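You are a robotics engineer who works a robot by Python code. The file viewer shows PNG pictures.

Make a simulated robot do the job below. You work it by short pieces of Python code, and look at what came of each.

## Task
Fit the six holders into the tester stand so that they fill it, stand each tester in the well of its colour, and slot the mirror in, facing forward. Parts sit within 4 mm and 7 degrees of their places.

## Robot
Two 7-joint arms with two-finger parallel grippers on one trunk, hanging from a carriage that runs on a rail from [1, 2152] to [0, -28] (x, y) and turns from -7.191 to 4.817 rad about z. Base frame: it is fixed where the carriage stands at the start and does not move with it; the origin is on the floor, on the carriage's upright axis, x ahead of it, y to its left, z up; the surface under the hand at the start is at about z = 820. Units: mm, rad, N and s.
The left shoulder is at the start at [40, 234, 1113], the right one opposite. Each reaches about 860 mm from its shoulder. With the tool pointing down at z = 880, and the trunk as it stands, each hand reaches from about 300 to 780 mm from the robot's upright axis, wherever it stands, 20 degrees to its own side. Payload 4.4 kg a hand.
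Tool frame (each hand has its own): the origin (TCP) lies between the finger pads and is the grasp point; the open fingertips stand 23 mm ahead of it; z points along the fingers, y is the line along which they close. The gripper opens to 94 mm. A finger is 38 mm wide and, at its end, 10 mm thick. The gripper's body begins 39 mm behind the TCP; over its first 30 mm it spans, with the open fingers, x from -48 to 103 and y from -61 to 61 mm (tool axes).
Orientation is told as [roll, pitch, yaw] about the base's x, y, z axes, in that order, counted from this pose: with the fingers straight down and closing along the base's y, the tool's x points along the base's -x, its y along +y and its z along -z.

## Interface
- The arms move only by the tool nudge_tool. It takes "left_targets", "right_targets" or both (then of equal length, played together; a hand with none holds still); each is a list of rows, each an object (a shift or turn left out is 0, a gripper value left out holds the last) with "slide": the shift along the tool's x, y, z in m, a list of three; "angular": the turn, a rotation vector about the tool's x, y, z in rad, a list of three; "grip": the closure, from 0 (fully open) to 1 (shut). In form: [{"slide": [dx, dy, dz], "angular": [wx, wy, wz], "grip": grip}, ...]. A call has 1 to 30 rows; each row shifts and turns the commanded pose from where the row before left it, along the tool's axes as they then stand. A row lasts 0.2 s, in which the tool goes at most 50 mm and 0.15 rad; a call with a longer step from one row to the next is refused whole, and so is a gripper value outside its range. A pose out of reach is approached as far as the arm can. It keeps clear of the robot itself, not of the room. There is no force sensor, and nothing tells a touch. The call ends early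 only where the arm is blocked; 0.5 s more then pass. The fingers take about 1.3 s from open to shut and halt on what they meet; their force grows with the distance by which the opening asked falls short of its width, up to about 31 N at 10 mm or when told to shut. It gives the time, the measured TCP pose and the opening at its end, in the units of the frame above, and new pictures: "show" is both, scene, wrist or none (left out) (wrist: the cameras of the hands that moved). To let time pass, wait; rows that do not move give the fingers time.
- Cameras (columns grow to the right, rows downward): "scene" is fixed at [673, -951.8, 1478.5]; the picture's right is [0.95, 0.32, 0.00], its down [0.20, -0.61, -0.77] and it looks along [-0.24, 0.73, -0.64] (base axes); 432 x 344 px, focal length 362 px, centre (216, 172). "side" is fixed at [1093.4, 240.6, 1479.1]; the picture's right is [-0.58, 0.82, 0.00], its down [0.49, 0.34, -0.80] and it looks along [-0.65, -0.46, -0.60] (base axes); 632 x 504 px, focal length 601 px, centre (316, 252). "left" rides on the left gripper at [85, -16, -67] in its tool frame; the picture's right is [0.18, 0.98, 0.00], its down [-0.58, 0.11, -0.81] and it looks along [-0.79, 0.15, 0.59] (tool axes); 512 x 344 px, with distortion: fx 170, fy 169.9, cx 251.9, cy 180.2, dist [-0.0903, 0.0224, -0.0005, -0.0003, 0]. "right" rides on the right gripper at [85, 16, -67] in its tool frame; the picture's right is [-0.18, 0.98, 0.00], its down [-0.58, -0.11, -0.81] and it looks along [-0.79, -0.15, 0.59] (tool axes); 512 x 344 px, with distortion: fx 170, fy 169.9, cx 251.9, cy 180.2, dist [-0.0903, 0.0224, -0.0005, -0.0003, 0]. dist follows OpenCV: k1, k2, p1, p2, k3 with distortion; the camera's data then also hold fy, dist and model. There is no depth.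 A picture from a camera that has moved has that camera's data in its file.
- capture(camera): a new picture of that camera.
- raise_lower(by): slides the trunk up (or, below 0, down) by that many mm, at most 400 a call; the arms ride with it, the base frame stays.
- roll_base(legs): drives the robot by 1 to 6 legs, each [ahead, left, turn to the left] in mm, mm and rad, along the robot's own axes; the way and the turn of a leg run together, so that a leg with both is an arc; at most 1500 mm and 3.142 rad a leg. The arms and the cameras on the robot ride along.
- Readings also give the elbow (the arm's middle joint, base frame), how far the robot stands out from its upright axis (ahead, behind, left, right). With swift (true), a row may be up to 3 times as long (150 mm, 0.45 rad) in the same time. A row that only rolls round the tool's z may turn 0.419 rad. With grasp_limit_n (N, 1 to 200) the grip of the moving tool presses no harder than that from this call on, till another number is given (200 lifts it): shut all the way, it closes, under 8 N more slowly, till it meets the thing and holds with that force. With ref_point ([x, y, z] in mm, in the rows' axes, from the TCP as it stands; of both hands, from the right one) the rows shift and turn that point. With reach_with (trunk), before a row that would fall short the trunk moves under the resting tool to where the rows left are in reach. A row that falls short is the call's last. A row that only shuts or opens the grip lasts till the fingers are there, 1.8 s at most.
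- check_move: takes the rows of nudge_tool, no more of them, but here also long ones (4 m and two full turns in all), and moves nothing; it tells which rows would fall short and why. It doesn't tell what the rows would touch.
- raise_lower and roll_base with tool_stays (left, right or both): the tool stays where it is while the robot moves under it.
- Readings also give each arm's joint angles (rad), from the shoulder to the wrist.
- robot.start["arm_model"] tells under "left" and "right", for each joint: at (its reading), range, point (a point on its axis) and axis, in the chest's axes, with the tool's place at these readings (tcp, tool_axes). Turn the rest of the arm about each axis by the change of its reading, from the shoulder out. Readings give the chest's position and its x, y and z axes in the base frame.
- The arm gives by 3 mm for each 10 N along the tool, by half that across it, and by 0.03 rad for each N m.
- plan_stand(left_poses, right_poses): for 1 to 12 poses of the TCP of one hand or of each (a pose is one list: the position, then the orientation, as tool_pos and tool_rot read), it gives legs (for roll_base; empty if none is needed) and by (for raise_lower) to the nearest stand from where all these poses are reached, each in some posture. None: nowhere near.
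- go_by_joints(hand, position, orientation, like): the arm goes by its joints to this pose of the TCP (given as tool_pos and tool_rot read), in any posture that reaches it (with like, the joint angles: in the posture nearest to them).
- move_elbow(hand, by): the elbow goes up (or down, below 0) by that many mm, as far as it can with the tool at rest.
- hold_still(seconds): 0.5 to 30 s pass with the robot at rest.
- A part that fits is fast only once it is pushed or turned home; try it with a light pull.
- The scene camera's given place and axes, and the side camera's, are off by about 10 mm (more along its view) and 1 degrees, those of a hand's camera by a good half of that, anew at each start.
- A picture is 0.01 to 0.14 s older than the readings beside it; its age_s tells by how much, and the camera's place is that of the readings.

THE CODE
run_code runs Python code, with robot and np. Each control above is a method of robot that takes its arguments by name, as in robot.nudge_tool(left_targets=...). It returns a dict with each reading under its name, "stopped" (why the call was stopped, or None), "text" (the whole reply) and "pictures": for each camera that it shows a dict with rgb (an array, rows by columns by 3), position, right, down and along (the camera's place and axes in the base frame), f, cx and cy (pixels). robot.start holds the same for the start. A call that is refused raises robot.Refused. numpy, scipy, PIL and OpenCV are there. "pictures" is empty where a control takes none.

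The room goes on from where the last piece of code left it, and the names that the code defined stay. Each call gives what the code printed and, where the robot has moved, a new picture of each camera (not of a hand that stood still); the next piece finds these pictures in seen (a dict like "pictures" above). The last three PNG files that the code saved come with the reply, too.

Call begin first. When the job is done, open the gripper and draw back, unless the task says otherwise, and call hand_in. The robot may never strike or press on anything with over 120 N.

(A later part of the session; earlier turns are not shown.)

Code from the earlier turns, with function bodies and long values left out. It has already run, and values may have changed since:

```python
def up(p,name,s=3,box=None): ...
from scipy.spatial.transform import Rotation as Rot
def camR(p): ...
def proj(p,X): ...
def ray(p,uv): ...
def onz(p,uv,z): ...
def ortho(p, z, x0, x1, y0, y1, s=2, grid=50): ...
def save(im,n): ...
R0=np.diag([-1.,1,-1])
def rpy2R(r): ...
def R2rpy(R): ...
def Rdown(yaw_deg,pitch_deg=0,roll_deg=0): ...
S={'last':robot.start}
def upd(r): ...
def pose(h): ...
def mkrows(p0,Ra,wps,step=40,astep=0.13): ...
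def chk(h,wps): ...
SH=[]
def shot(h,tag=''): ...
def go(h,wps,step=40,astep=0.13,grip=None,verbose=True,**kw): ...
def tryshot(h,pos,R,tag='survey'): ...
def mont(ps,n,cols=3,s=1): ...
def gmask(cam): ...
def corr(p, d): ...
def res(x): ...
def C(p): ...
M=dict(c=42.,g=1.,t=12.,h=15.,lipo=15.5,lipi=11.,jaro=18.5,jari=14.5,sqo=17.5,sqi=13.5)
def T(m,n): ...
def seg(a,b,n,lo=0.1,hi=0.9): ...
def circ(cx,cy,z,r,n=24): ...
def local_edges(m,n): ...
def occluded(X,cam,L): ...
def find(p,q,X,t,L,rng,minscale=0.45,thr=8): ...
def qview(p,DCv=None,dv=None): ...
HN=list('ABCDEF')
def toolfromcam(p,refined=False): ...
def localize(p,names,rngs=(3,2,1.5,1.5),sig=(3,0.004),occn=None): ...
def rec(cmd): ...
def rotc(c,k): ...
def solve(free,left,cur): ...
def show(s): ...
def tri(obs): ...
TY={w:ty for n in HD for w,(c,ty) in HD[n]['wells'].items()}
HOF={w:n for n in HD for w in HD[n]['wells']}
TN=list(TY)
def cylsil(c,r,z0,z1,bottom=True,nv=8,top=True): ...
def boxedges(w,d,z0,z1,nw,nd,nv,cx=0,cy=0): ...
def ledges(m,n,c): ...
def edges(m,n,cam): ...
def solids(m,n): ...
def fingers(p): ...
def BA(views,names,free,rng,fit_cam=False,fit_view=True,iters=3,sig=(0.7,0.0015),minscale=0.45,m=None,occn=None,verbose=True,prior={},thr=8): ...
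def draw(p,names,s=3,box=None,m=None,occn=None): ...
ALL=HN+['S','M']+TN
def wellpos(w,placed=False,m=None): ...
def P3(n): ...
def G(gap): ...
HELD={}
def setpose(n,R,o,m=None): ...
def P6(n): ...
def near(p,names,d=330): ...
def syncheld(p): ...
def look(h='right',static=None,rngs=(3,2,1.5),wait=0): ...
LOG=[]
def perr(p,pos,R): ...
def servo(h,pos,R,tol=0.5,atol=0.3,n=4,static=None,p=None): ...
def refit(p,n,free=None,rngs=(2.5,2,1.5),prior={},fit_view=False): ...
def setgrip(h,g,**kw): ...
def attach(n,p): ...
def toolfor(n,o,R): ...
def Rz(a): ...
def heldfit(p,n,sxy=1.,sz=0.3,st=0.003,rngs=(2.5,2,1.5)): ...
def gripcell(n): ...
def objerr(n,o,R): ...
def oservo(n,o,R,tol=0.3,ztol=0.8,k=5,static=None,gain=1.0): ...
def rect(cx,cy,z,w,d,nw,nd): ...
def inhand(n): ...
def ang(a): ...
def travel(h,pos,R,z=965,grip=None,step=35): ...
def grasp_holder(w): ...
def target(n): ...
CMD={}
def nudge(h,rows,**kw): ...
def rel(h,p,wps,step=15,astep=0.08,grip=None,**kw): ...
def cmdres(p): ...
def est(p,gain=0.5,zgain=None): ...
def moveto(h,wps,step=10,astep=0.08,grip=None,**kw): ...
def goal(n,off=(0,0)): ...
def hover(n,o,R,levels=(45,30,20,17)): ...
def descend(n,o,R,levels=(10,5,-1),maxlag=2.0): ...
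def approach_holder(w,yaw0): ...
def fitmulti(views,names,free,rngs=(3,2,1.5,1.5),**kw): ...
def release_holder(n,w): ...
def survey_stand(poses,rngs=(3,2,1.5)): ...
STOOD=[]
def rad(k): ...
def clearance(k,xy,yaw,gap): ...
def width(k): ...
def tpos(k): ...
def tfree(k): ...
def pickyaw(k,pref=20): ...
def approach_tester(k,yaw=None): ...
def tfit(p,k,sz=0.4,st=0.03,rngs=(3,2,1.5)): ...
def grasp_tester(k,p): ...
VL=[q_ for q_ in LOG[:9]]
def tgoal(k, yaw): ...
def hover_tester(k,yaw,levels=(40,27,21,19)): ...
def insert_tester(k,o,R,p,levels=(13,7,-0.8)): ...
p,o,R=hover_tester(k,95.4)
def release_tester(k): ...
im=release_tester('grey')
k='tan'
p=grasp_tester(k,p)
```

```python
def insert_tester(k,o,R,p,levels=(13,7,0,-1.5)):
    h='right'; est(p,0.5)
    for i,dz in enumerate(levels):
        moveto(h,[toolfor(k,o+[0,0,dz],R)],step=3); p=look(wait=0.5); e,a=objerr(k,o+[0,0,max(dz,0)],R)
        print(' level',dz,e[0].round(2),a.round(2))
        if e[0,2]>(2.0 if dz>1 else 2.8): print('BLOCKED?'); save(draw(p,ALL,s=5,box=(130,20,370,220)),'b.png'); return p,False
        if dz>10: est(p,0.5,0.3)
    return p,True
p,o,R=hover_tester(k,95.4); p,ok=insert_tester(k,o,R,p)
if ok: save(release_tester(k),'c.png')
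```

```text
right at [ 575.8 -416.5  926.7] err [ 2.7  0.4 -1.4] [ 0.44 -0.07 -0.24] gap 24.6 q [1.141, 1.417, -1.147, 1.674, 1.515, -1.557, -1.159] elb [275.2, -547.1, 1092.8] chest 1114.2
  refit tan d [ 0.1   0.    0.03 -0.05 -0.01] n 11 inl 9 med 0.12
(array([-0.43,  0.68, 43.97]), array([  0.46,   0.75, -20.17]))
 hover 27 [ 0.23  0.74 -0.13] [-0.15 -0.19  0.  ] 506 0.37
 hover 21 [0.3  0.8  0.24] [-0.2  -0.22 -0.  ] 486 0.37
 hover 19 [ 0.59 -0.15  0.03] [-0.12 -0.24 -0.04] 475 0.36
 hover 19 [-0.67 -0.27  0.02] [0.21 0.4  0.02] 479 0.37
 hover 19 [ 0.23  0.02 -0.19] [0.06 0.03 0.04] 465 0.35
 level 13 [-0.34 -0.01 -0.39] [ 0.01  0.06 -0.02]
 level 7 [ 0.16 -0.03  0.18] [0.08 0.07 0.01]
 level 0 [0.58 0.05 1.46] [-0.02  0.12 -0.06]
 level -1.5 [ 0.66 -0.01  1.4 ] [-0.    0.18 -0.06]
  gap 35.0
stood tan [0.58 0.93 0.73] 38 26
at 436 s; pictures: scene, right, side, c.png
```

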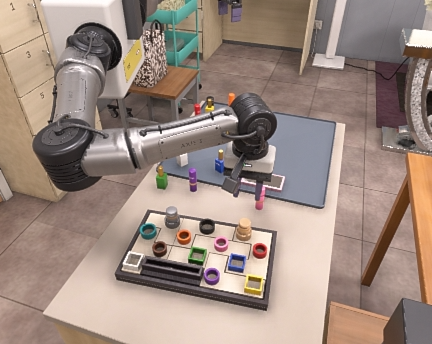

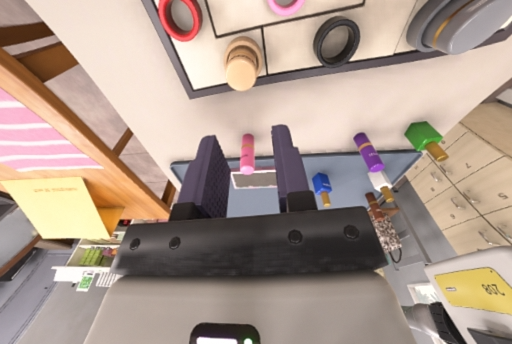

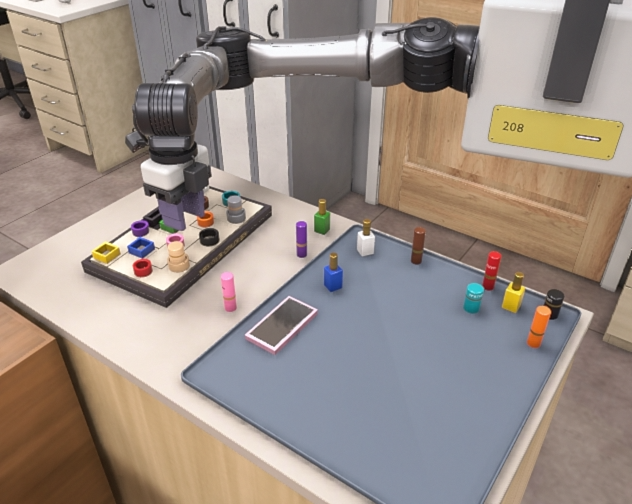

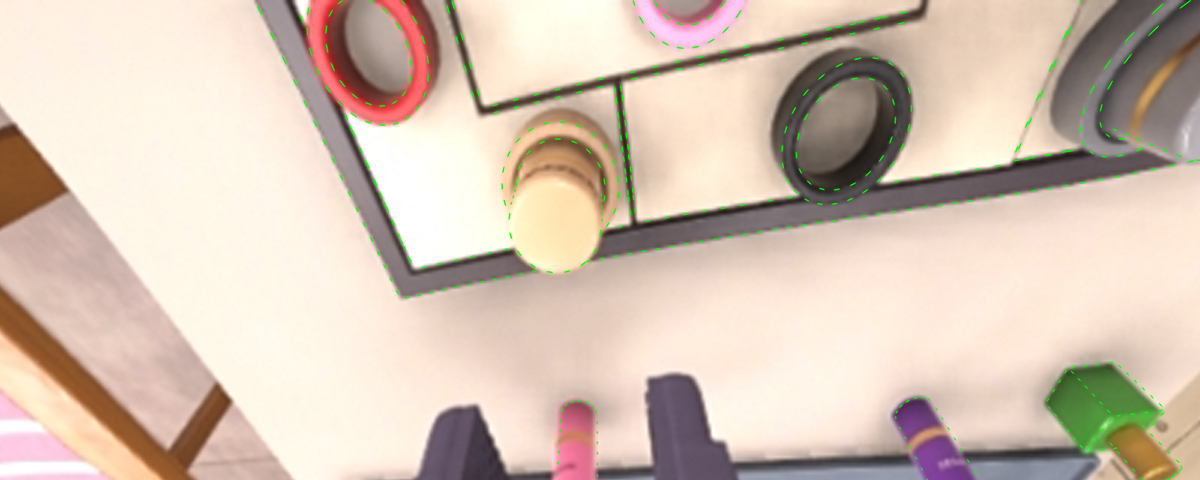

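```python
def do_tester(k,yaw,pick=None):
    p=approach_tester(k,pick); p=grasp_tester(k,p)
    g=S['last']['right_finger_gap']
    if abs(g-width(k))>3: raise Exception('odd gap')
    p,o,R=hover_tester(k,yaw); im0=draw(p,ALL,s=3,box=(56,50,456,210))
    p,ok=insert_tester(k,o,R,p,levels=(13,7,0))
    if not ok: raise Exception('blocked')
    return np.vstack([im0,release_tester(k)])
ims=[do_tester('teal',5.4)]; save(ims[0],'b.png')
ims.append(do_tester('black',95.4)); save(ims[1],'c.png')
```

```text
teal pick yaw -20 clear 18.5
right at [359.1  27.1 939.3] err [-1.4 -0.7  0.3] [0.24 0.16 0.06] gap 39.8 q [1.405, 0.51, -1.445, 2.264, 1.487, -1.693, 2.347] elb [464.8, -280.0, 1060.6] chest 1114.5
  refit teal d [0.19 0.17] n 32 inl 25 med 0.18
  refit teal d [-0.15 -0.19] n 32 inl 25 med 0.21
  refit teal d [0.04 0.28] n 32 inl 24 med 0.26
  refit teal d [-0.29 -0.22] n 32 inl 28 med 0.25
at grasp [ 0.08 -0.17 -0.17] [-0.08 -0.04 -0.14]
  gap 24.8
  refit teal d [ 0.01  0.57 -0.06 -0.44 -0.14] n 15 inl 15 med 0.08
(array([ 0.16,  0.75, 44.23]), array([-0.36, -0.1 , 20.15]))
  refit teal d [ 0.09 -0.06 -0.05 -0.26 -0.06] n 17 inl 16 med 0.1
(array([ 0.05,  0.73, 44.27]), array([-0.62, -0.17, 20.15]))
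right at [ 366.5 -141.4  980. ] err [ -1.7 338.4  51.7] [ -0.63   0.24 -16.91] gap 24.8 q [1.415, 1.061, -1.281, 2.512, 1.66, -1.721, 1.906] elb [381.2, -465.0, 1089.7] chest 1113.9
  refit teal d [0.14 0.1  0.01 0.05 0.  ] n 19 inl 17 med 0.2
(array([-0.07,  0.85, 44.27]), array([-0.57, -0.17, 20.15]))
 hover 27 [ 31.28 319.29  60.58] [ -0.85   0.65 -15.8 ] 209 0.19
 hover 21 [ 31.75 307.98  64.53] [ -0.79   0.57 -15.36] 217 0.22
 hover 19 [ 31.71 307.96  66.49] [ -0.79   0.57 -15.35] 219 0.22
 hover 19 [ 31.63 302.76  65.04] [ -1.08   1.03 -15.35] 222 0.24
 hover 19 [ 31.77 297.    63.89] [ -1.08   1.1  -14.84] 228 0.24
 hover 19 [ 31.09 285.74  62.33] [ -1.1    0.96 -14.25] 384 0.33
 hover 19 [ 30.44 274.64  60.65] [ -1.24   1.38 -13.88] 414 0.34
 level 13 [-4.88 64.11 13.63] [-0.09  0.51 -2.67]
BLOCKED?
Traceback (most recent call last):
  File "code46", line 10, in <module>
    ims=[do_tester('teal',5.4)]; save(ims[0],'b.png')
         ~~~~~~~~~^^^^^^^^^^^^
  File "code46", line 8, in do_tester
    if not ok: raise Exception('blocked')
               ^^^^^^^^^^^^^^^^^^^^^^^^^^
Exception: blocked
at 478 s; pictures: scene, right, side, a.png, b.png
```

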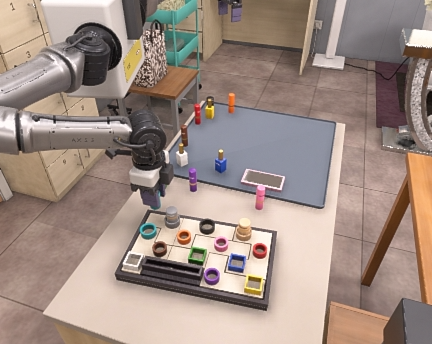

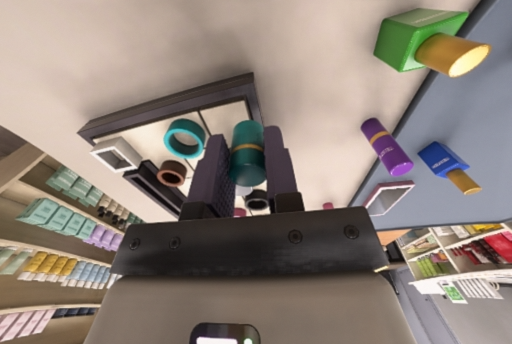

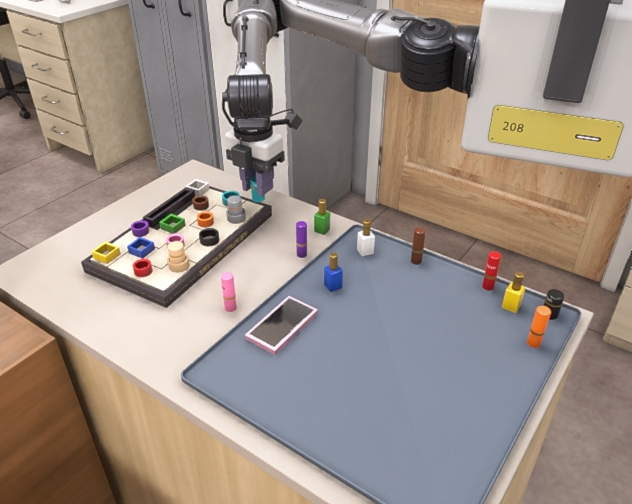

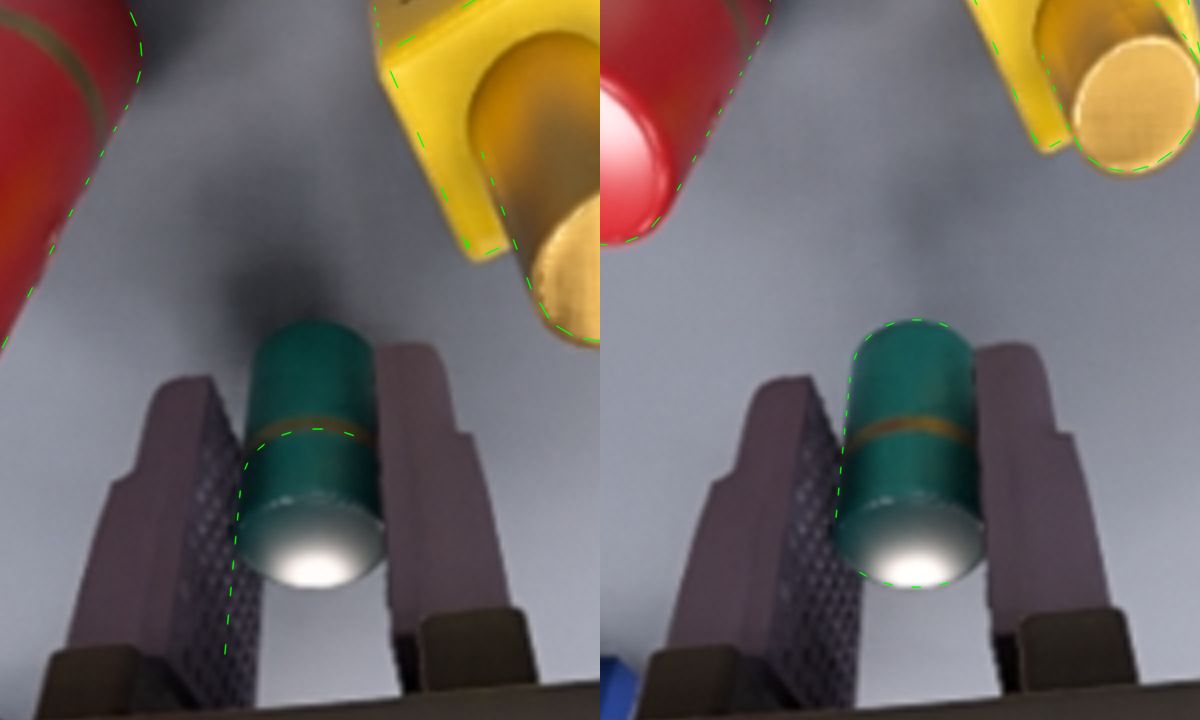

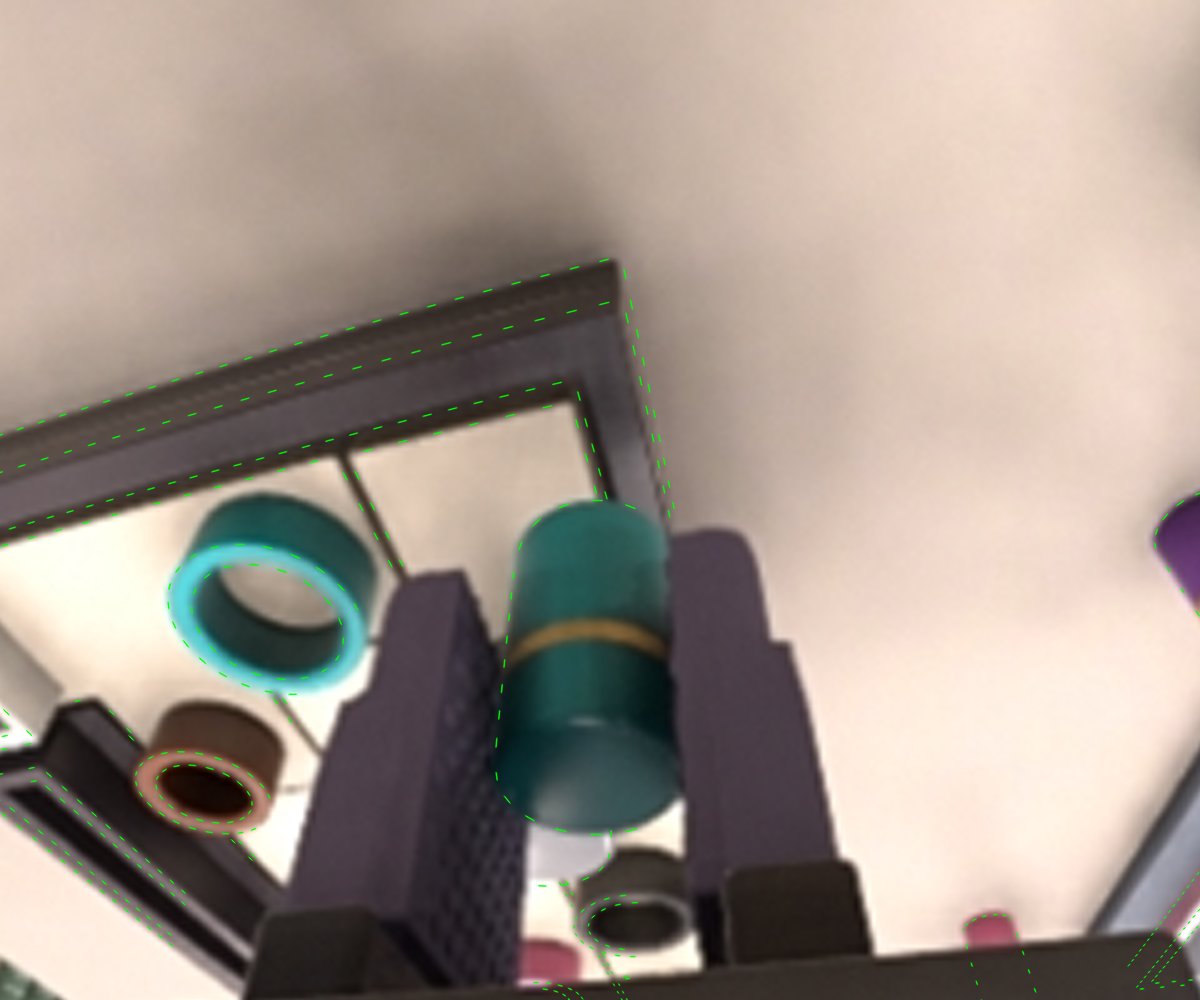

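```python
print(S['last']['text'][:300])
def go(h,wps,step=40,astep=0.13,grip=None,verbose=True,**kw):
    p,R=pose(h); rows=mkrows(p,R,wps,step,astep)
    if grip is not None: rows[0]['grip']=grip
    for i in range(0,len(rows),30):
        ch=rows[i:i+30]; c=robot.check_move(**{h+'_targets':[{a:b for a,b in w.items() if a!='grip'} for w in ch]})
        if 'every row' not in c['text']: raise Exception('check: '+c['text'][:500])
        r=upd(robot.nudge_tool(**{h+'_targets':ch},**kw))
        if r.get('stopped'): raise Exception('stopped '+str(r['stopped']))
    p,R=pose(h)
    e=p-np.array(wps[-1][0]); er=Rot.from_matrix(R@wps[-1][1].T).as_rotvec()
    if verbose: print(h,'at',p,'err',e.round(1),np.degrees(er).round(2),'gap',r[h+'_finger_gap'],'q',r[h+'_joint angles'],'elb',r[h+'_elbow'],'chest',r['chest position'][2])
    if np.linalg.norm(e)>9 or np.linalg.norm(er)>0.04: raise Exception('fell short: '+r['text'][:400])
    return r
def moveto(h,wps,step=10,astep=0.08,grip=None,maxd=60,**kw):
    if np.linalg.norm(np.array(wps[-1][0])-CMD[h][0])>maxd: raise Exception('too far for a fine move')
    rows=mkrows(*CMD[h],wps,step,astep)
    if grip is not None: rows[0]['grip']=grip
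    for i in range(0,len(rows),30):
        r=nudge(h,rows[i:i+30],**kw)
        if r.get('stopped'): raise Exception('stopped: '+str(r['stopped']))
    if np.linalg.norm(pose(h)[0]-np.array(wps[-1][0]))>9: raise Exception('fell short: '+r['text'][:400])
    return r
def travel(h,pos,R,z=980,grip=None,step=35):
    c,Rc=pose(h); y0=np.degrees(R2rpy(Rc)[2]); y1=np.degrees(R2rpy(R)[2])
    f=lambda y:y+360 if y<-135 else y
    y0,y1=f(y0),f(y1)
    if c[2]<z-2: go(h,[([c[0],c[1],z],Rc)],step=20,verbose=False)
    sh=np.array([99.,-216.]); pts=[]
    for s in np.linspace(0,1,7)[1:-1]:
        xy=c[:2]+(np.array(pos[:2])-c[:2])*s; d=xy-sh; L=np.linalg.norm(d)
        if h=='right' and L<345: xy=sh+d/L*345
        pts.append(([xy[0],xy[1],z],Rdown(y0+(y1-y0)*s)))
    if np.linalg.norm(np.array(pos[:2])-c[:2])<60: pts=pts[2:3]
    go(h,pts+[([pos[0],pos[1],z],R)],step=step,grip=grip,verbose=False)
    go(h,[(pos,R)],step=20)
k='teal'
p,o,R=hover_tester(k,5.4); im0=draw(p,ALL,s=3,box=(56,50,456,210))
p,ok=insert_tester(k,o,R,p,levels=(13,7,0))
if ok: save(np.vstack([im0,release_tester(k)]),'a.png')
```

```text
t: 478.5
left_tool_pos: [263.7, 481.4, 1061.5]
left_tool_rot: [0.003, -0.005, 0.788]
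left_finger_gap: 94.0
left_joint angles: [1.389, 1.367, -1.021, 2.152, 1.745, -1.902, 1.332]
left_elbow: [-13.5, 612.7, 1111.1]
right_tool_pos: [357.1, -416.3, 915.5]
right_tool_rot: [0.009, 0.015, 0.048]
right_fing
right at [ 368.6 -479.   927. ] err [ 0.6  0.9 -1.3] [0.21 0.01 0.21] gap 24.8 q [1.272, 2.012, -1.459, 2.182, 1.599, -1.37, 0.333] elb [67.4, -586.2, 1155.7] chest 1112.7
  refit teal d [-0.12 -0.57  0.02  0.02  0.03] n 11 inl 8 med 0.07
(array([ 0.11,  0.3 , 44.24]), array([-0.54, -0.16, 20.15]))
 hover 27 [-0.07 -0.21 -0.59] [-0.04  0.35 -0.13] 387 0.26
 hover 21 [-0.14 -0.14  0.27] [-0.05  0.4  -0.15] 376 0.29
 hover 19 [-0.23  0.92  0.31] [ 0.08 -0.02 -0.16] 376 0.27
 hover 19 [-0.1  -0.09  0.13] [ 0.11 -0.12 -0.14] 378 0.29
 level 13 [ 0.24 -0.35 -0.64] [-0.35 -0.08  0.36]
 level 7 [-0.05 -0.35  0.37] [ 0.12 -0.17 -0.16]
 level 0 [ 0.08 -0.19  1.66] [ 0.17 -0.05 -0.15]
  gap 34.7
stood teal [-0.12  0.06  2.62] 41 37
at 496 s; pictures: scene, right, side, a.png
```

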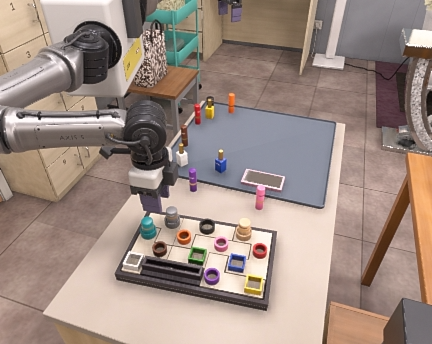

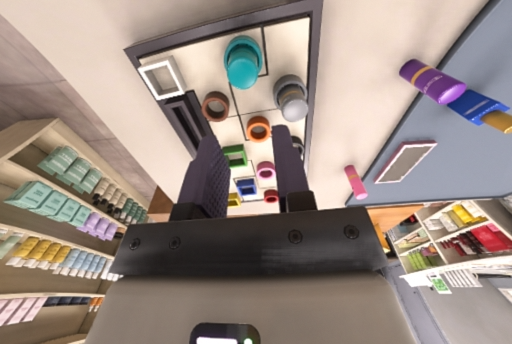

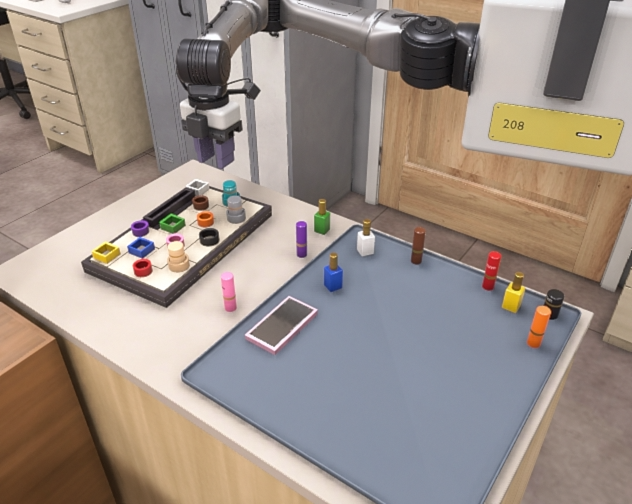

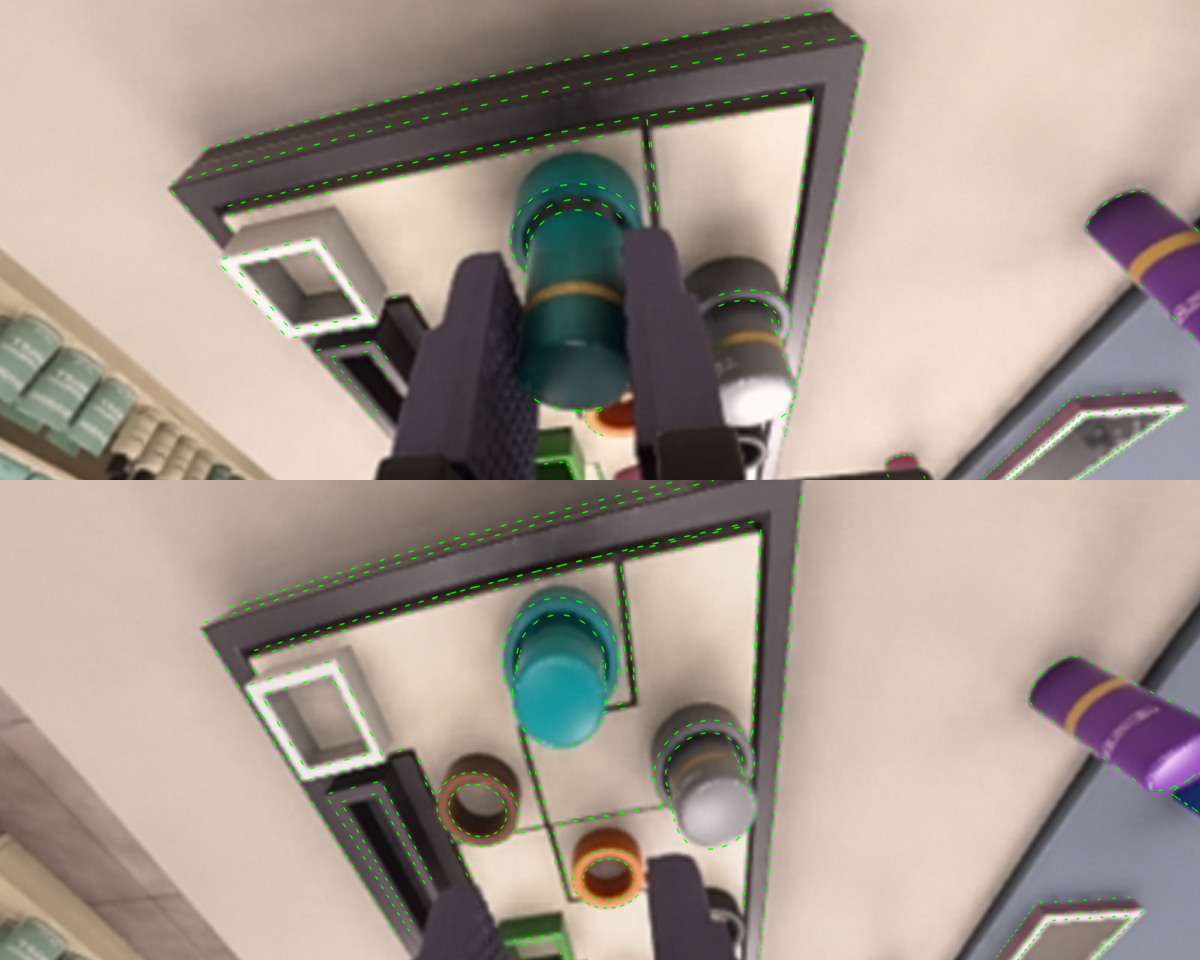

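```python
def shoulder():
    r=S['last']; A=np.array(r['chest axes']); return (np.array(r['chest position'])+40*A[0]-234*A[1])[:2]
def travel(h,pos,R,z=980,grip=None,step=35):
    c,Rc=pose(h); y0=np.degrees(R2rpy(Rc)[2]); y1=np.degrees(R2rpy(R)[2])
    f=lambda y:y+360 if y<-135 else y
    y0,y1=f(y0),f(y1)
    if c[2]<z-2: go(h,[([c[0],c[1],z],Rc)],step=20,verbose=False)
    sh=shoulder(); pts=[]
    for s in np.linspace(0,1,7)[1:-1]:
        xy=c[:2]+(np.array(pos[:2])-c[:2])*s; d=xy-sh; L=np.linalg.norm(d)
        if h=='right' and L<335: xy=sh+d/L*335
        pts.append(([xy[0],xy[1],z],Rdown(y0+(y1-y0)*s)))
    if np.linalg.norm(np.array(pos[:2])-c[:2])<60: pts=pts[2:3]
    go(h,pts+[([pos[0],pos[1],z],R)],step=step,grip=grip,verbose=False)
    go(h,[(pos,R)],step=20)
print(shoulder())
save(do_tester('black',95.4),'b.png')
k='yellow'; p=approach_tester(k); save(draw(p,ALL,s=5,box=(150,40,340,220)),'c.png'); p=grasp_tester(k,p)
```

```text
[  98.9148 -216.4364]
black pick yaw 85 clear 18.1
right at [302.9 134.4 938. ] err [ 1.2 -1.6 -1. ] [-0.08 -0.22  0.2 ] gap 39.3 q [1.456, 0.155, -1.525, 2.096, 1.484, -1.655, 0.707] elb [465.3, -146.4, 1077.6] chest 1117.0
  refit black d [ 0.57 -0.21] n 31 inl 24 med 0.2
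  refit black d [0.   0.07] n 30 inl 25 med 0.22
  refit black d [-0.11 -0.2 ] n 32 inl 27 med 0.3
  refit black d [-0.11 -0.07] n 32 inl 24 med 0.3
at grasp [ 0.12  0.88 -0.05] [ 0.02 -0.22  0.12]
  refit black d [ 0.23 -0.01] n 32 inl 18 med 0.47
at grasp [-0.31 -0.38  0.26] [ 0.37  0.52 -0.36]
  gap 24.7
  refit black d [-0.58  0.67 -0.01 -0.04  0.02] n 13 inl 12 med 0.13
(array([-0.06,  0.6 , 43.76]), array([ -0.41,  -0.5 , -84.64]))
  refit black d [ 0.08 -0.02 -0.02  0.06 -0.06] n 12 inl 12 med 0.12
(array([-0.05,  0.52, 43.78]), array([ -0.35,  -0.56, -84.64]))
right at [ 489.1 -424.4  929.8] err [-0.7 -0.4  1.9] [ 0.12 -0.23 -0.35] gap 24.7 q [1.234, 1.635, -1.319, 1.955, 1.567, -1.487, -1.08] elb [201.3, -575.5, 1120.2] chest 1114.9
  refit black d [-0.05 -0.15  0.04 -0.07  0.02] n 12 inl 10 med 0.2
(array([ 0.09,  0.58, 43.74]), array([ -0.42,  -0.52, -84.64]))
 hover 27 [ 1.28  0.12 -1.07] [ 0.04 -0.17 -0.1 ] 599 0.36
 hover 21 [ 0.09 -0.12 -0.02] [ 0.03 -0.21 -0.11] 585 0.38
 hover 19 [ 0.01 -0.08 -0.25] [-0.08  0.15  0.21] 570 0.34
 level 13 [-0.35  0.69  0.13] [-0.11  0.12  0.2 ]
 level 7 [-0.19  0.06 -0.11] [-0.06  0.14  0.21]
 level 0 [-0.23 -0.05  1.73] [-0.04  0.06  0.21]
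  gap 34.4
stood black [ 0.34 -0.55  2.7 ] 42 37 
yellow pick yaw 88.6 clear 19.7
right at [320.3  78.4 939.2] err [ 0.5 -0.5  0.2] [-0.11  0.23 -0.2 ] gap 36.7 q [1.41, 0.323, -1.475, 2.22, 1.482, -1.696, 0.599] elb [467.8, -209.9, 1063.1] chest 1116.9
  refit yellow d [-0.14  0.12  1.53] n 56 inl 48 med 0.22
  refit yellow d [-0.07 -0.32 -0.45] n 58 inl 48 med 0.27
  refit yellow d [ 0.24  0.44 -0.92] n 58 inl 43 med 0.27
  refit yellow d [-0.15 -0.02  2.49] n 40 inl 32 med 0.16
at grasp [ 0.16  0.36 -0.5 ] [ 0.06 -0.23 -2.55]
  gap 23.4
  refit yellow d [-0.94  0.13 -0.12  0.02 -0.06  0.65] n 17 inl 13 med 0.11
(array([-0.25,  0.77, 44.48]), array([ -0.09,   0.88, -87.57]))
  refit yellow d [ 0.13  0.01 -2.25  0.03 -0.13  0.01] n 20 inl 16 med 0.13
(array([-0.26,  0.63, 44.45]), array([ -0.25,   0.88, -89.82]))
at 542 s; pictures: scene, right, side, b.png, c.png, a.png
```

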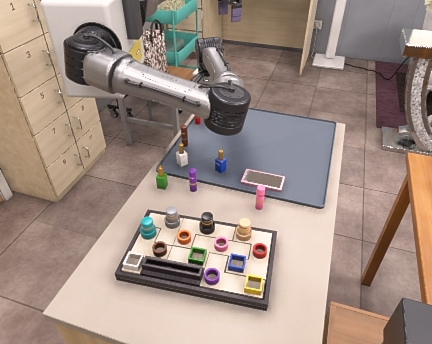

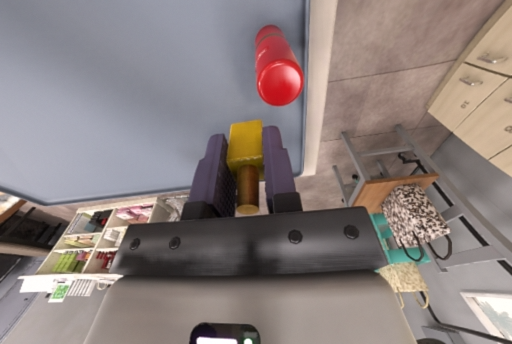

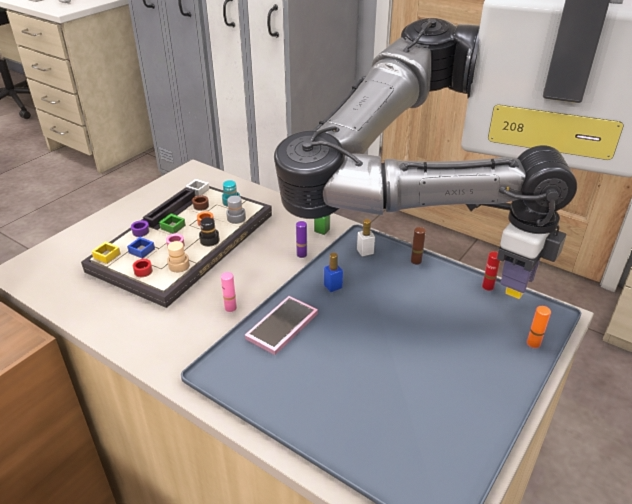

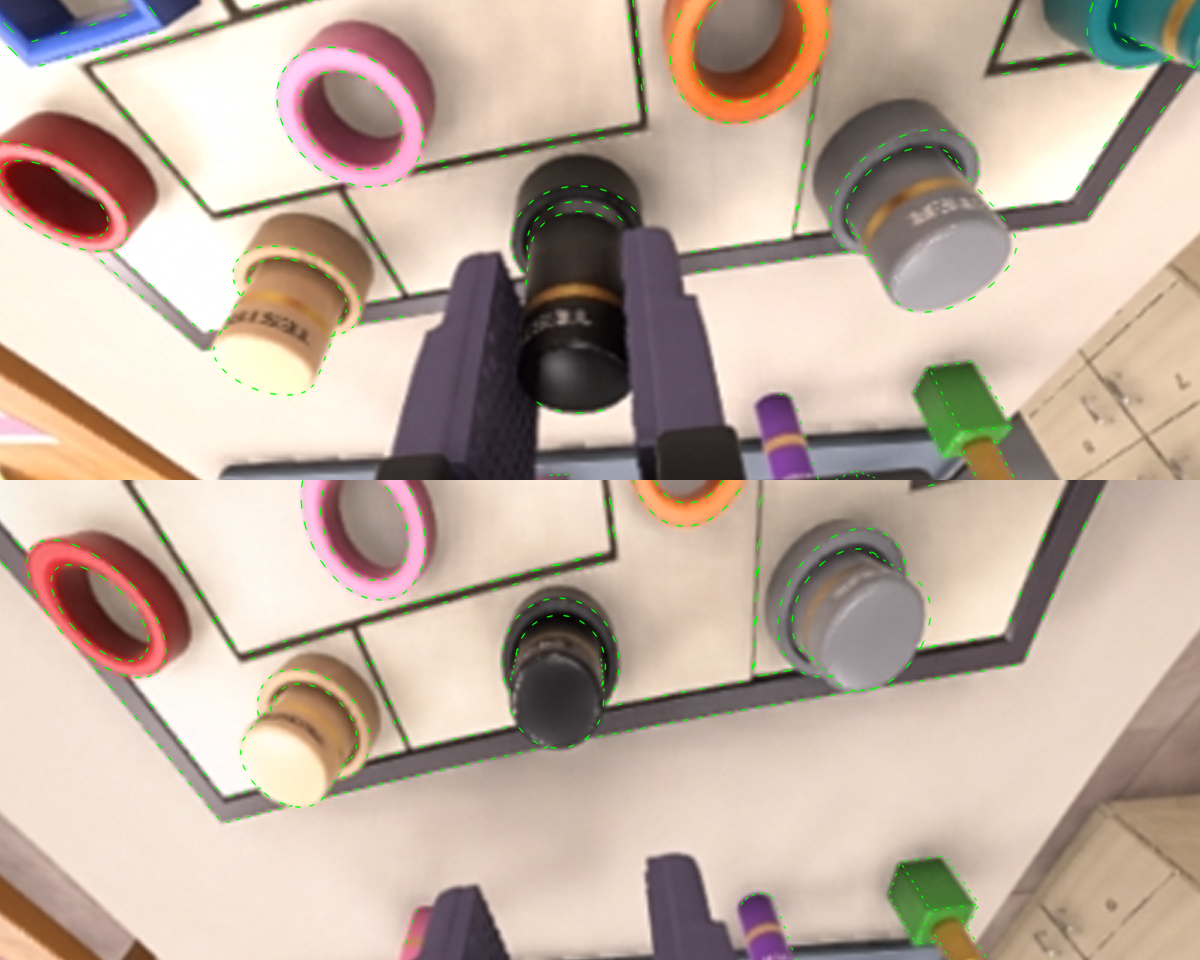

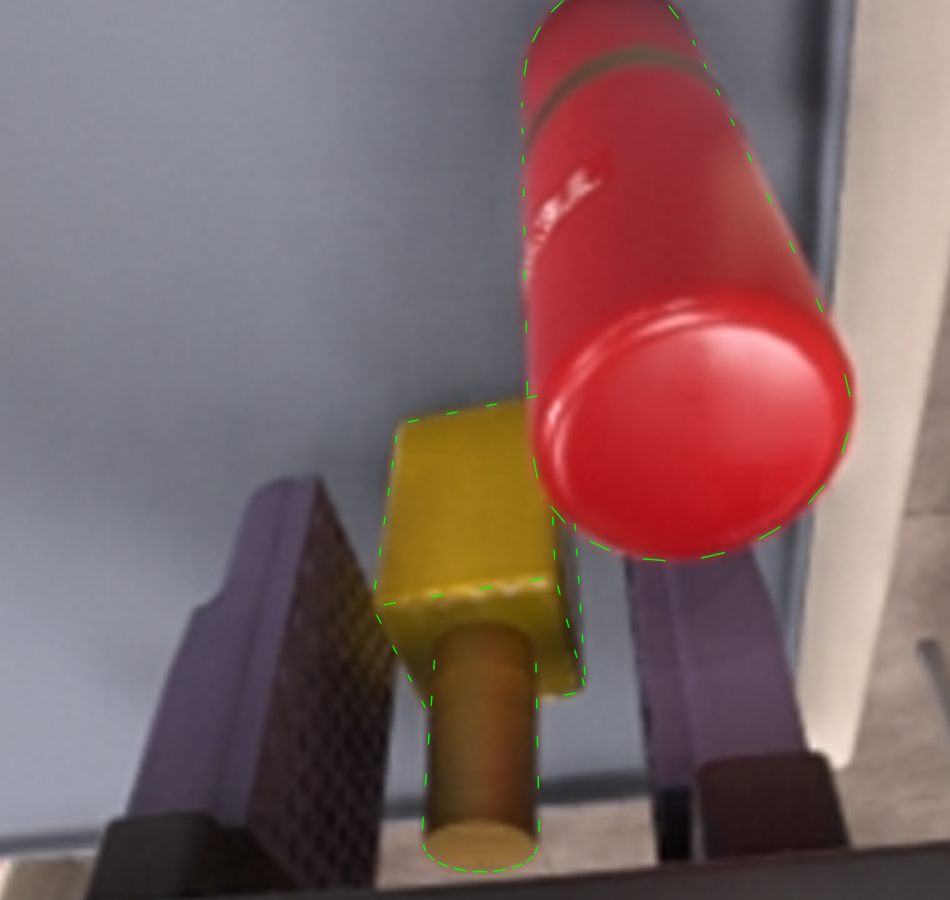

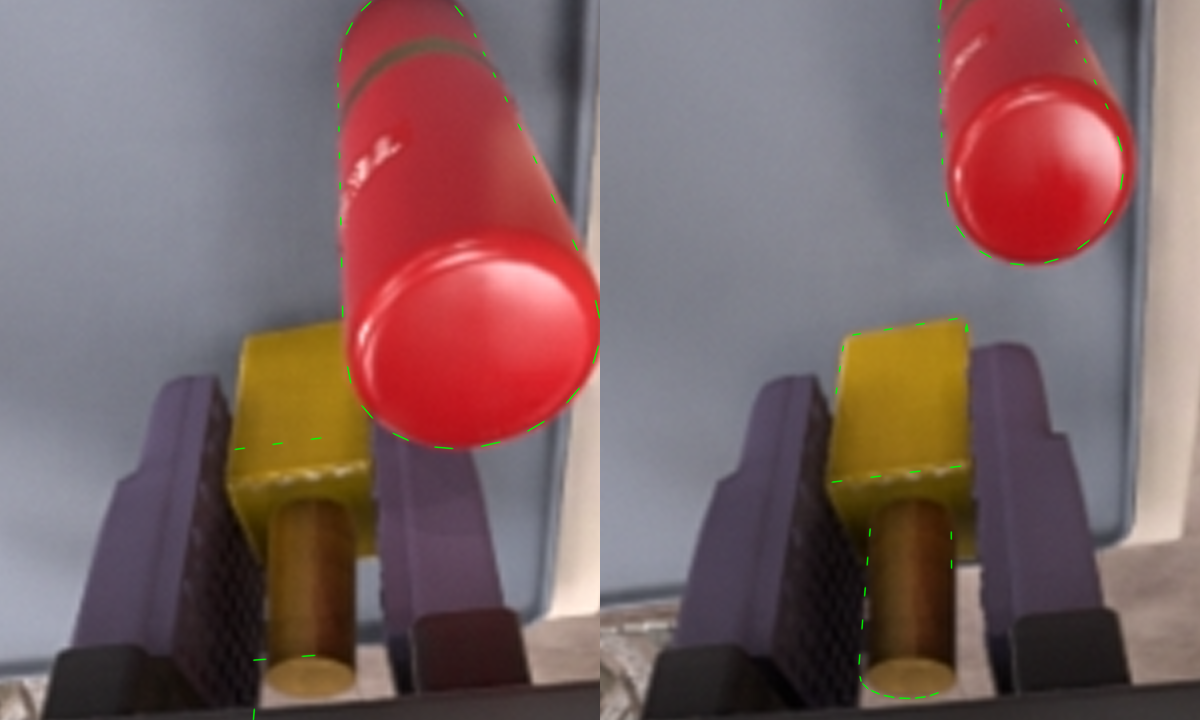

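```python
REM=['blue','white','green','purple','pink','brown','red','orange']
m2=dict(M); m2['sqR']=11.9; m2['lipR']=9.9
fr=sum([tfree(k_) for k_ in REM],[])+[k_+'.z' for k_ in REM]+['sqR','sqH','capR','capH','lipR','lipH']
for rng in(2.5,2,1.5): BA(LOG[:9]+SH[2:34],REM,fr,rng,fit_view=False,occn=REM,m=m2)
print({k_:(round(float(m2[k_]),2),round(float(m2[k_]-M[k_]),2)) for k_ in fr})
```

```text
n 2627 med 0.268
n 2618 med 0.253
n 2603 med 0.244
{'blue.x': (443.91, -0.05), 'blue.y': (-185.38, 0.17), 'blue.a': (1.1, -0.01), 'white.x': (329.37, 0.01), 'white.y': (-191.74, 0.34), 'white.a': (0.98, 0.02), 'green.x': (315.14, 0.48), 'green.y': (-297.25, 0.29), 'green.a': (0.12, 0.02), 'purple.x': (398.61, -0.15), 'purple.y': (-283.57, 0.18), 'pink.x': (581.29, 0.28), 'pink.y': (-294.18, -0.16), 'brown.x': (301.54, -0.13), 'brown.y': (-103.28, -0.12), 'red.x': (294.66, -0.18), 'red.y': (29.19, 0.04), 'orange.x': (379.94, -0.07), 'orange.y': (136.39, -0.08), 'blue.z': (824.36, 0.36), 'white.z': (824.2, 0.2), 'green.z': (820.36, 0.36), 'purple.z': (819.84, -0.16), 'pink.z': (819.43, -0.57), 'brown.z': (823.48, -0.52), 'red.z': (823.63, -0.37), 'orange.z': (823.98, -0.02), 'sqR': (11.46, -0.0), 'sqH': (38.0, 0.13), 'capR': (6.57, 0.0), 'capH': (67.34, 0.76), 'lipR': (9.69, 0.02), 'lipH': (68.4, 0.62)}
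at 542 s; pictures: none, as the robot has not moved
```

```python
for k_ in fr: M[k_]=m2[k_] if not k_.endswith('.z') else M[k_]
def regular(k):
    # the pads centre the tester and square it up
    h,Ri,ti=HELD[k]; e=Rot.from_matrix(R0@Ri).as_euler('xyz')
    if TY[k]=='sq': e[2]=np.round(e[2]/(np.pi/2))*np.pi/2
    z=Rot.from_euler('xyz',e).as_matrix()[:,2].copy(); z[1]=0; z[0]*=0.7; z/=np.linalg.norm(z)
    Rr=Rot.from_rotvec(np.cross([0,0,1],z)).as_matrix()@Rz(e[2]); ti=ti.copy(); ti[1]=0.5*ti[1]+0.5*0.55
    HELD[k]=(h,R0@Rr,ti)
def hover_tester(k,yaw,levels=(40,27,22,20)):
    h='right'; regular(k); o,R=tgoal(k,yaw); travel(h,*toolfor(k,o+[0,0,levels[0]],R),z=985)
    p=look(wait=0.5); est(p,1); tfit(p,k,sz=0.3,st=0.01); attach(k,p); regular(k); print(inhand(k)); o,R=tgoal(k,yaw)
    lv=list(levels[1:])
    for i in range(len(lv)+5):
        dz=lv[min(i,len(lv)-1)]
        moveto(h,[toolfor(k,o+[0,0,dz],R)],step=6); p=look(wait=0.5); est(p,0.55)
        e,a=objerr(k,o+[0,0,dz],R); print(' hover',dz,e[0].round(2),a.round(2),p['fit']['n'],round(p['fit']['med'],2))
        if i>=len(lv)-1 and np.hypot(*e[0,:2])<0.45: break
    if np.hypot(*e[0,:2])>1.2: raise Exception('not aligned')
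    return p,o,R
k='yellow'; p,o,R=hover_tester(k,-84.6); im0=draw(p,ALL,s=3,box=(56,50,456,210))
p,ok=insert_tester(k,o,R,p,levels=(14,8,0))
if ok: save(np.vstack([im0,release_tester(k)]),'a.png')
```

```text
right at [ 626.4 -539.4  928.7] err [ 1.2 -1.6  0.1] [ 0.22  0.19 -0.14] gap 23.4 q [1.276, 1.34, -1.244, 1.173, 1.494, -1.585, 1.555] elb [296.6, -533.8, 1089.0] chest 1113.9
  refit yellow d [ 0.25  0.43 -0.95  0.02  0.06 -0.09] n 23 inl 17 med 0.24
(array([ 0.14,  0.72, 44.44]), array([ -0.16,   0.  , -90.  ]))
 hover 27 [ 0.49 -0.5  -0.76] [-0.21 -0.03 -0.17] 552 0.33
 hover 22 [ 0.22  0.54 -0.02] [-0.15 -0.   -0.15] 517 0.38
 hover 20 [ 0.48 -0.16 -0.06] [0.26 0.09 0.34] 516 0.36
 hover 20 [-0.07  0.31 -0.04] [-0.02 -0.04  0.05] 513 0.37
 level 14 [ 0.05  0.35 -0.63] [-0.04 -0.02  0.02]
 level 8 [-0.19 -0.12 -0.57] [0.04 0.05 0.03]
 level 0 [ 0.43 -0.07  2.75] [ 0.13 -0.03 -0.04]
  gap 32.2
stood yellow [0.89 2.81 6.3 ] 82 56 -1.0
at 564 s; pictures: scene, right, side, a.png
```

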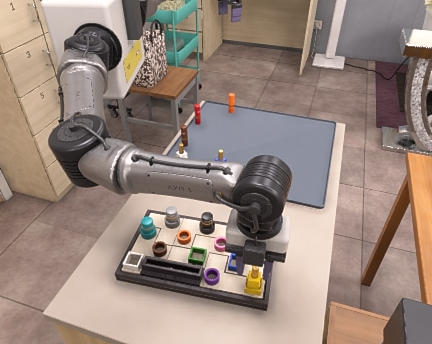

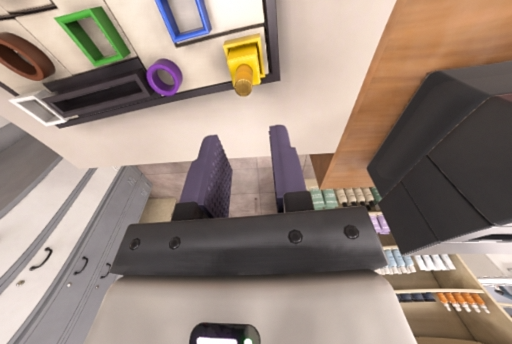

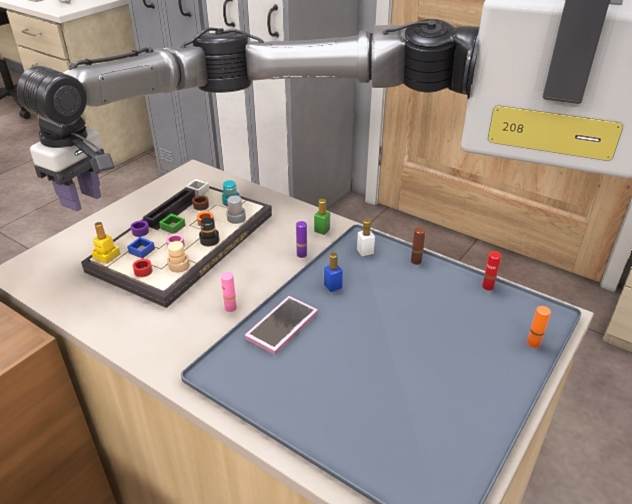

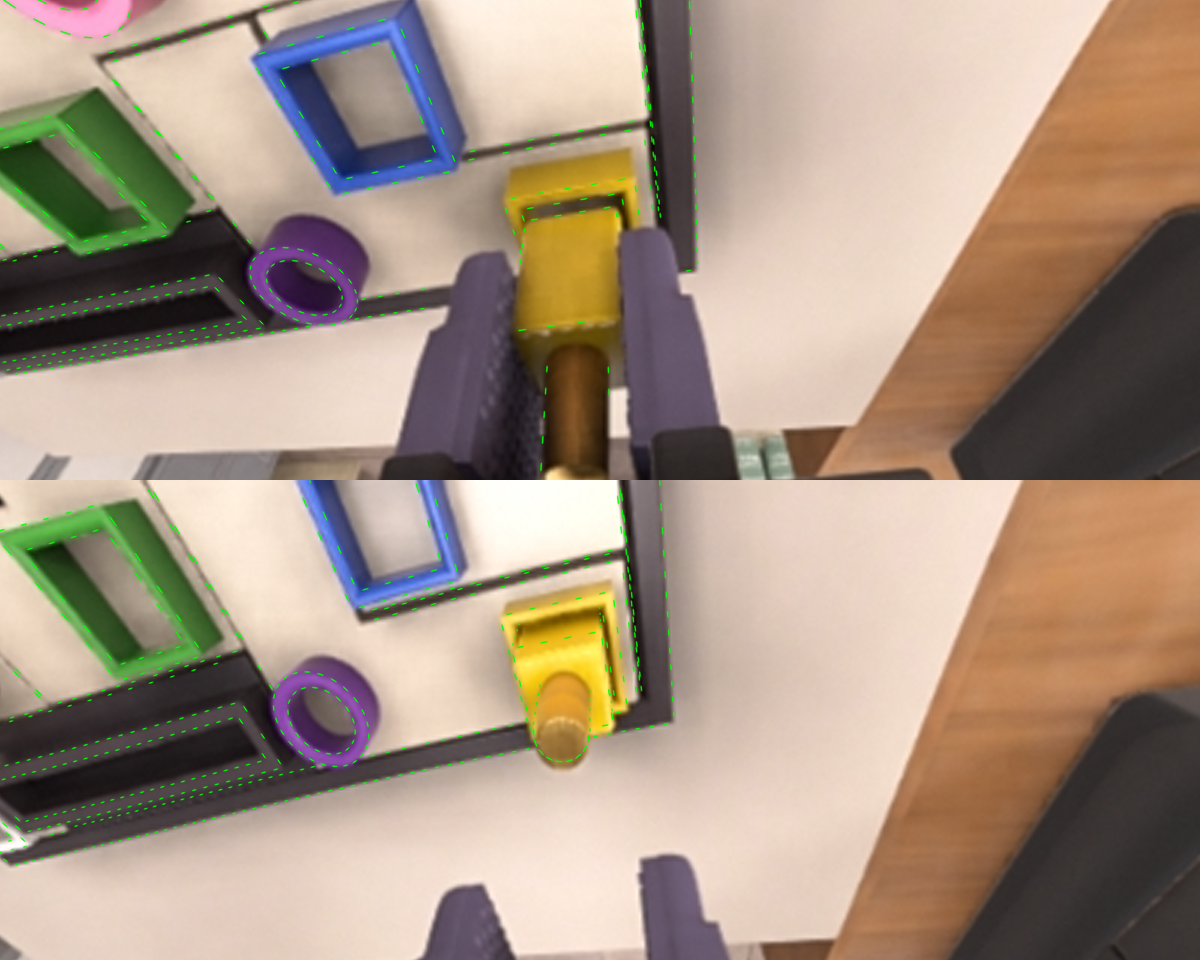

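```python
def survey_testers(poses,names):
    W=[]
    for pos,R in poses:
        travel('right',np.array(pos),R,z=max(pos[2],960)); W.append(look(static=['S']+HN,wait=0.5))
    W.append(shot('side')); SH.pop()
    for k in names: M[k+'.x'],M[k+'.y'],M[k+'.z']=wellpos(k)+[0,0,2]; M[k+'.rx']=M[k+'.ry']=0.
    for rng in(3,2,1.5): BA(W,names,sum([tfree(k)+[k+'.z'] for k in names],[]),rng,fit_view=False,occn=ALL)
    for k in names: print(k,(tpos(k)-wellpos(k)).round(2))
    return W
W=survey_testers([([640,-520,960],Rdown(5,5)),([560,-480,960],Rdown(5,10)),([600,-490,960],Rdown(95,10)),([470,-440,960],Rdown(150,10)),([480,-470,960],Rdown(-85,10))],STOOD)
save(np.vstack([draw(p,STOOD+HN,s=3,box=(56,0,456,150),occn=ALL) for p in W[:3]]),'a.png')
save(draw(W[-1],STOOD,s=6,box=(70,160,280,310),occn=ALL),'b.png')
```

```text
right at [ 638.1 -521.2  958.6] err [-1.9 -1.2 -1.4] [ 0.07 -0.18 -0.42] gap 32.2 q [1.374, 1.253, -1.257, 1.089, 1.457, -1.738, -0.002] elb [328.9, -515.6, 1097.6] chest 1114.8
right at [ 560.3 -481.5  959.1] err [ 0.3 -1.5 -0.9] [ 0.14 -0.31  0.08] gap 32.2 q [1.288, 1.438, -1.236, 1.504, 1.574, -1.789, 0.239] elb [270.3, -551.6, 1102.5] chest 1114.8
right at [ 601.  -491.4  959.2] err [ 1.  -1.4 -0.8] [-0.09  0.11 -0.2 ] gap 32.2 q [1.26, 1.395, -1.189, 1.496, 1.34, -1.691, -1.323] elb [283.6, -544.2, 1098.9] chest 1114.8
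right at [ 469.7 -440.8  959.4] err [-0.3 -0.8 -0.6] [-0.25 -0.22  0.27] gap 32.2 q [1.264, 1.758, -1.283, 2.1, 1.447, -1.456, -2.002] elb [156.7, -585.5, 1132.0] chest 1110.8
right at [ 480.1 -469.3  960. ] err [0.1 0.7 0. ] [-0.22 -0.42 -0.04] gap 32.2 q [1.162, 1.747, -1.197, 1.843, 1.792, -1.47, 1.838] elb [165.7, -585.9, 1134.3] chest 1108.3
n 479 med 0.299
n 480 med 0.279
n 480 med 0.272
grey [ 0.57 -0.    1.47]
tan [0.68 0.46 0.95]
teal [ 0.65 -0.    0.56]
black [0.07 0.64 0.67]
yellow [-0.49 -0.57  1.42]
at 587 s; pictures: scene, right, side, a.png, b.png
```

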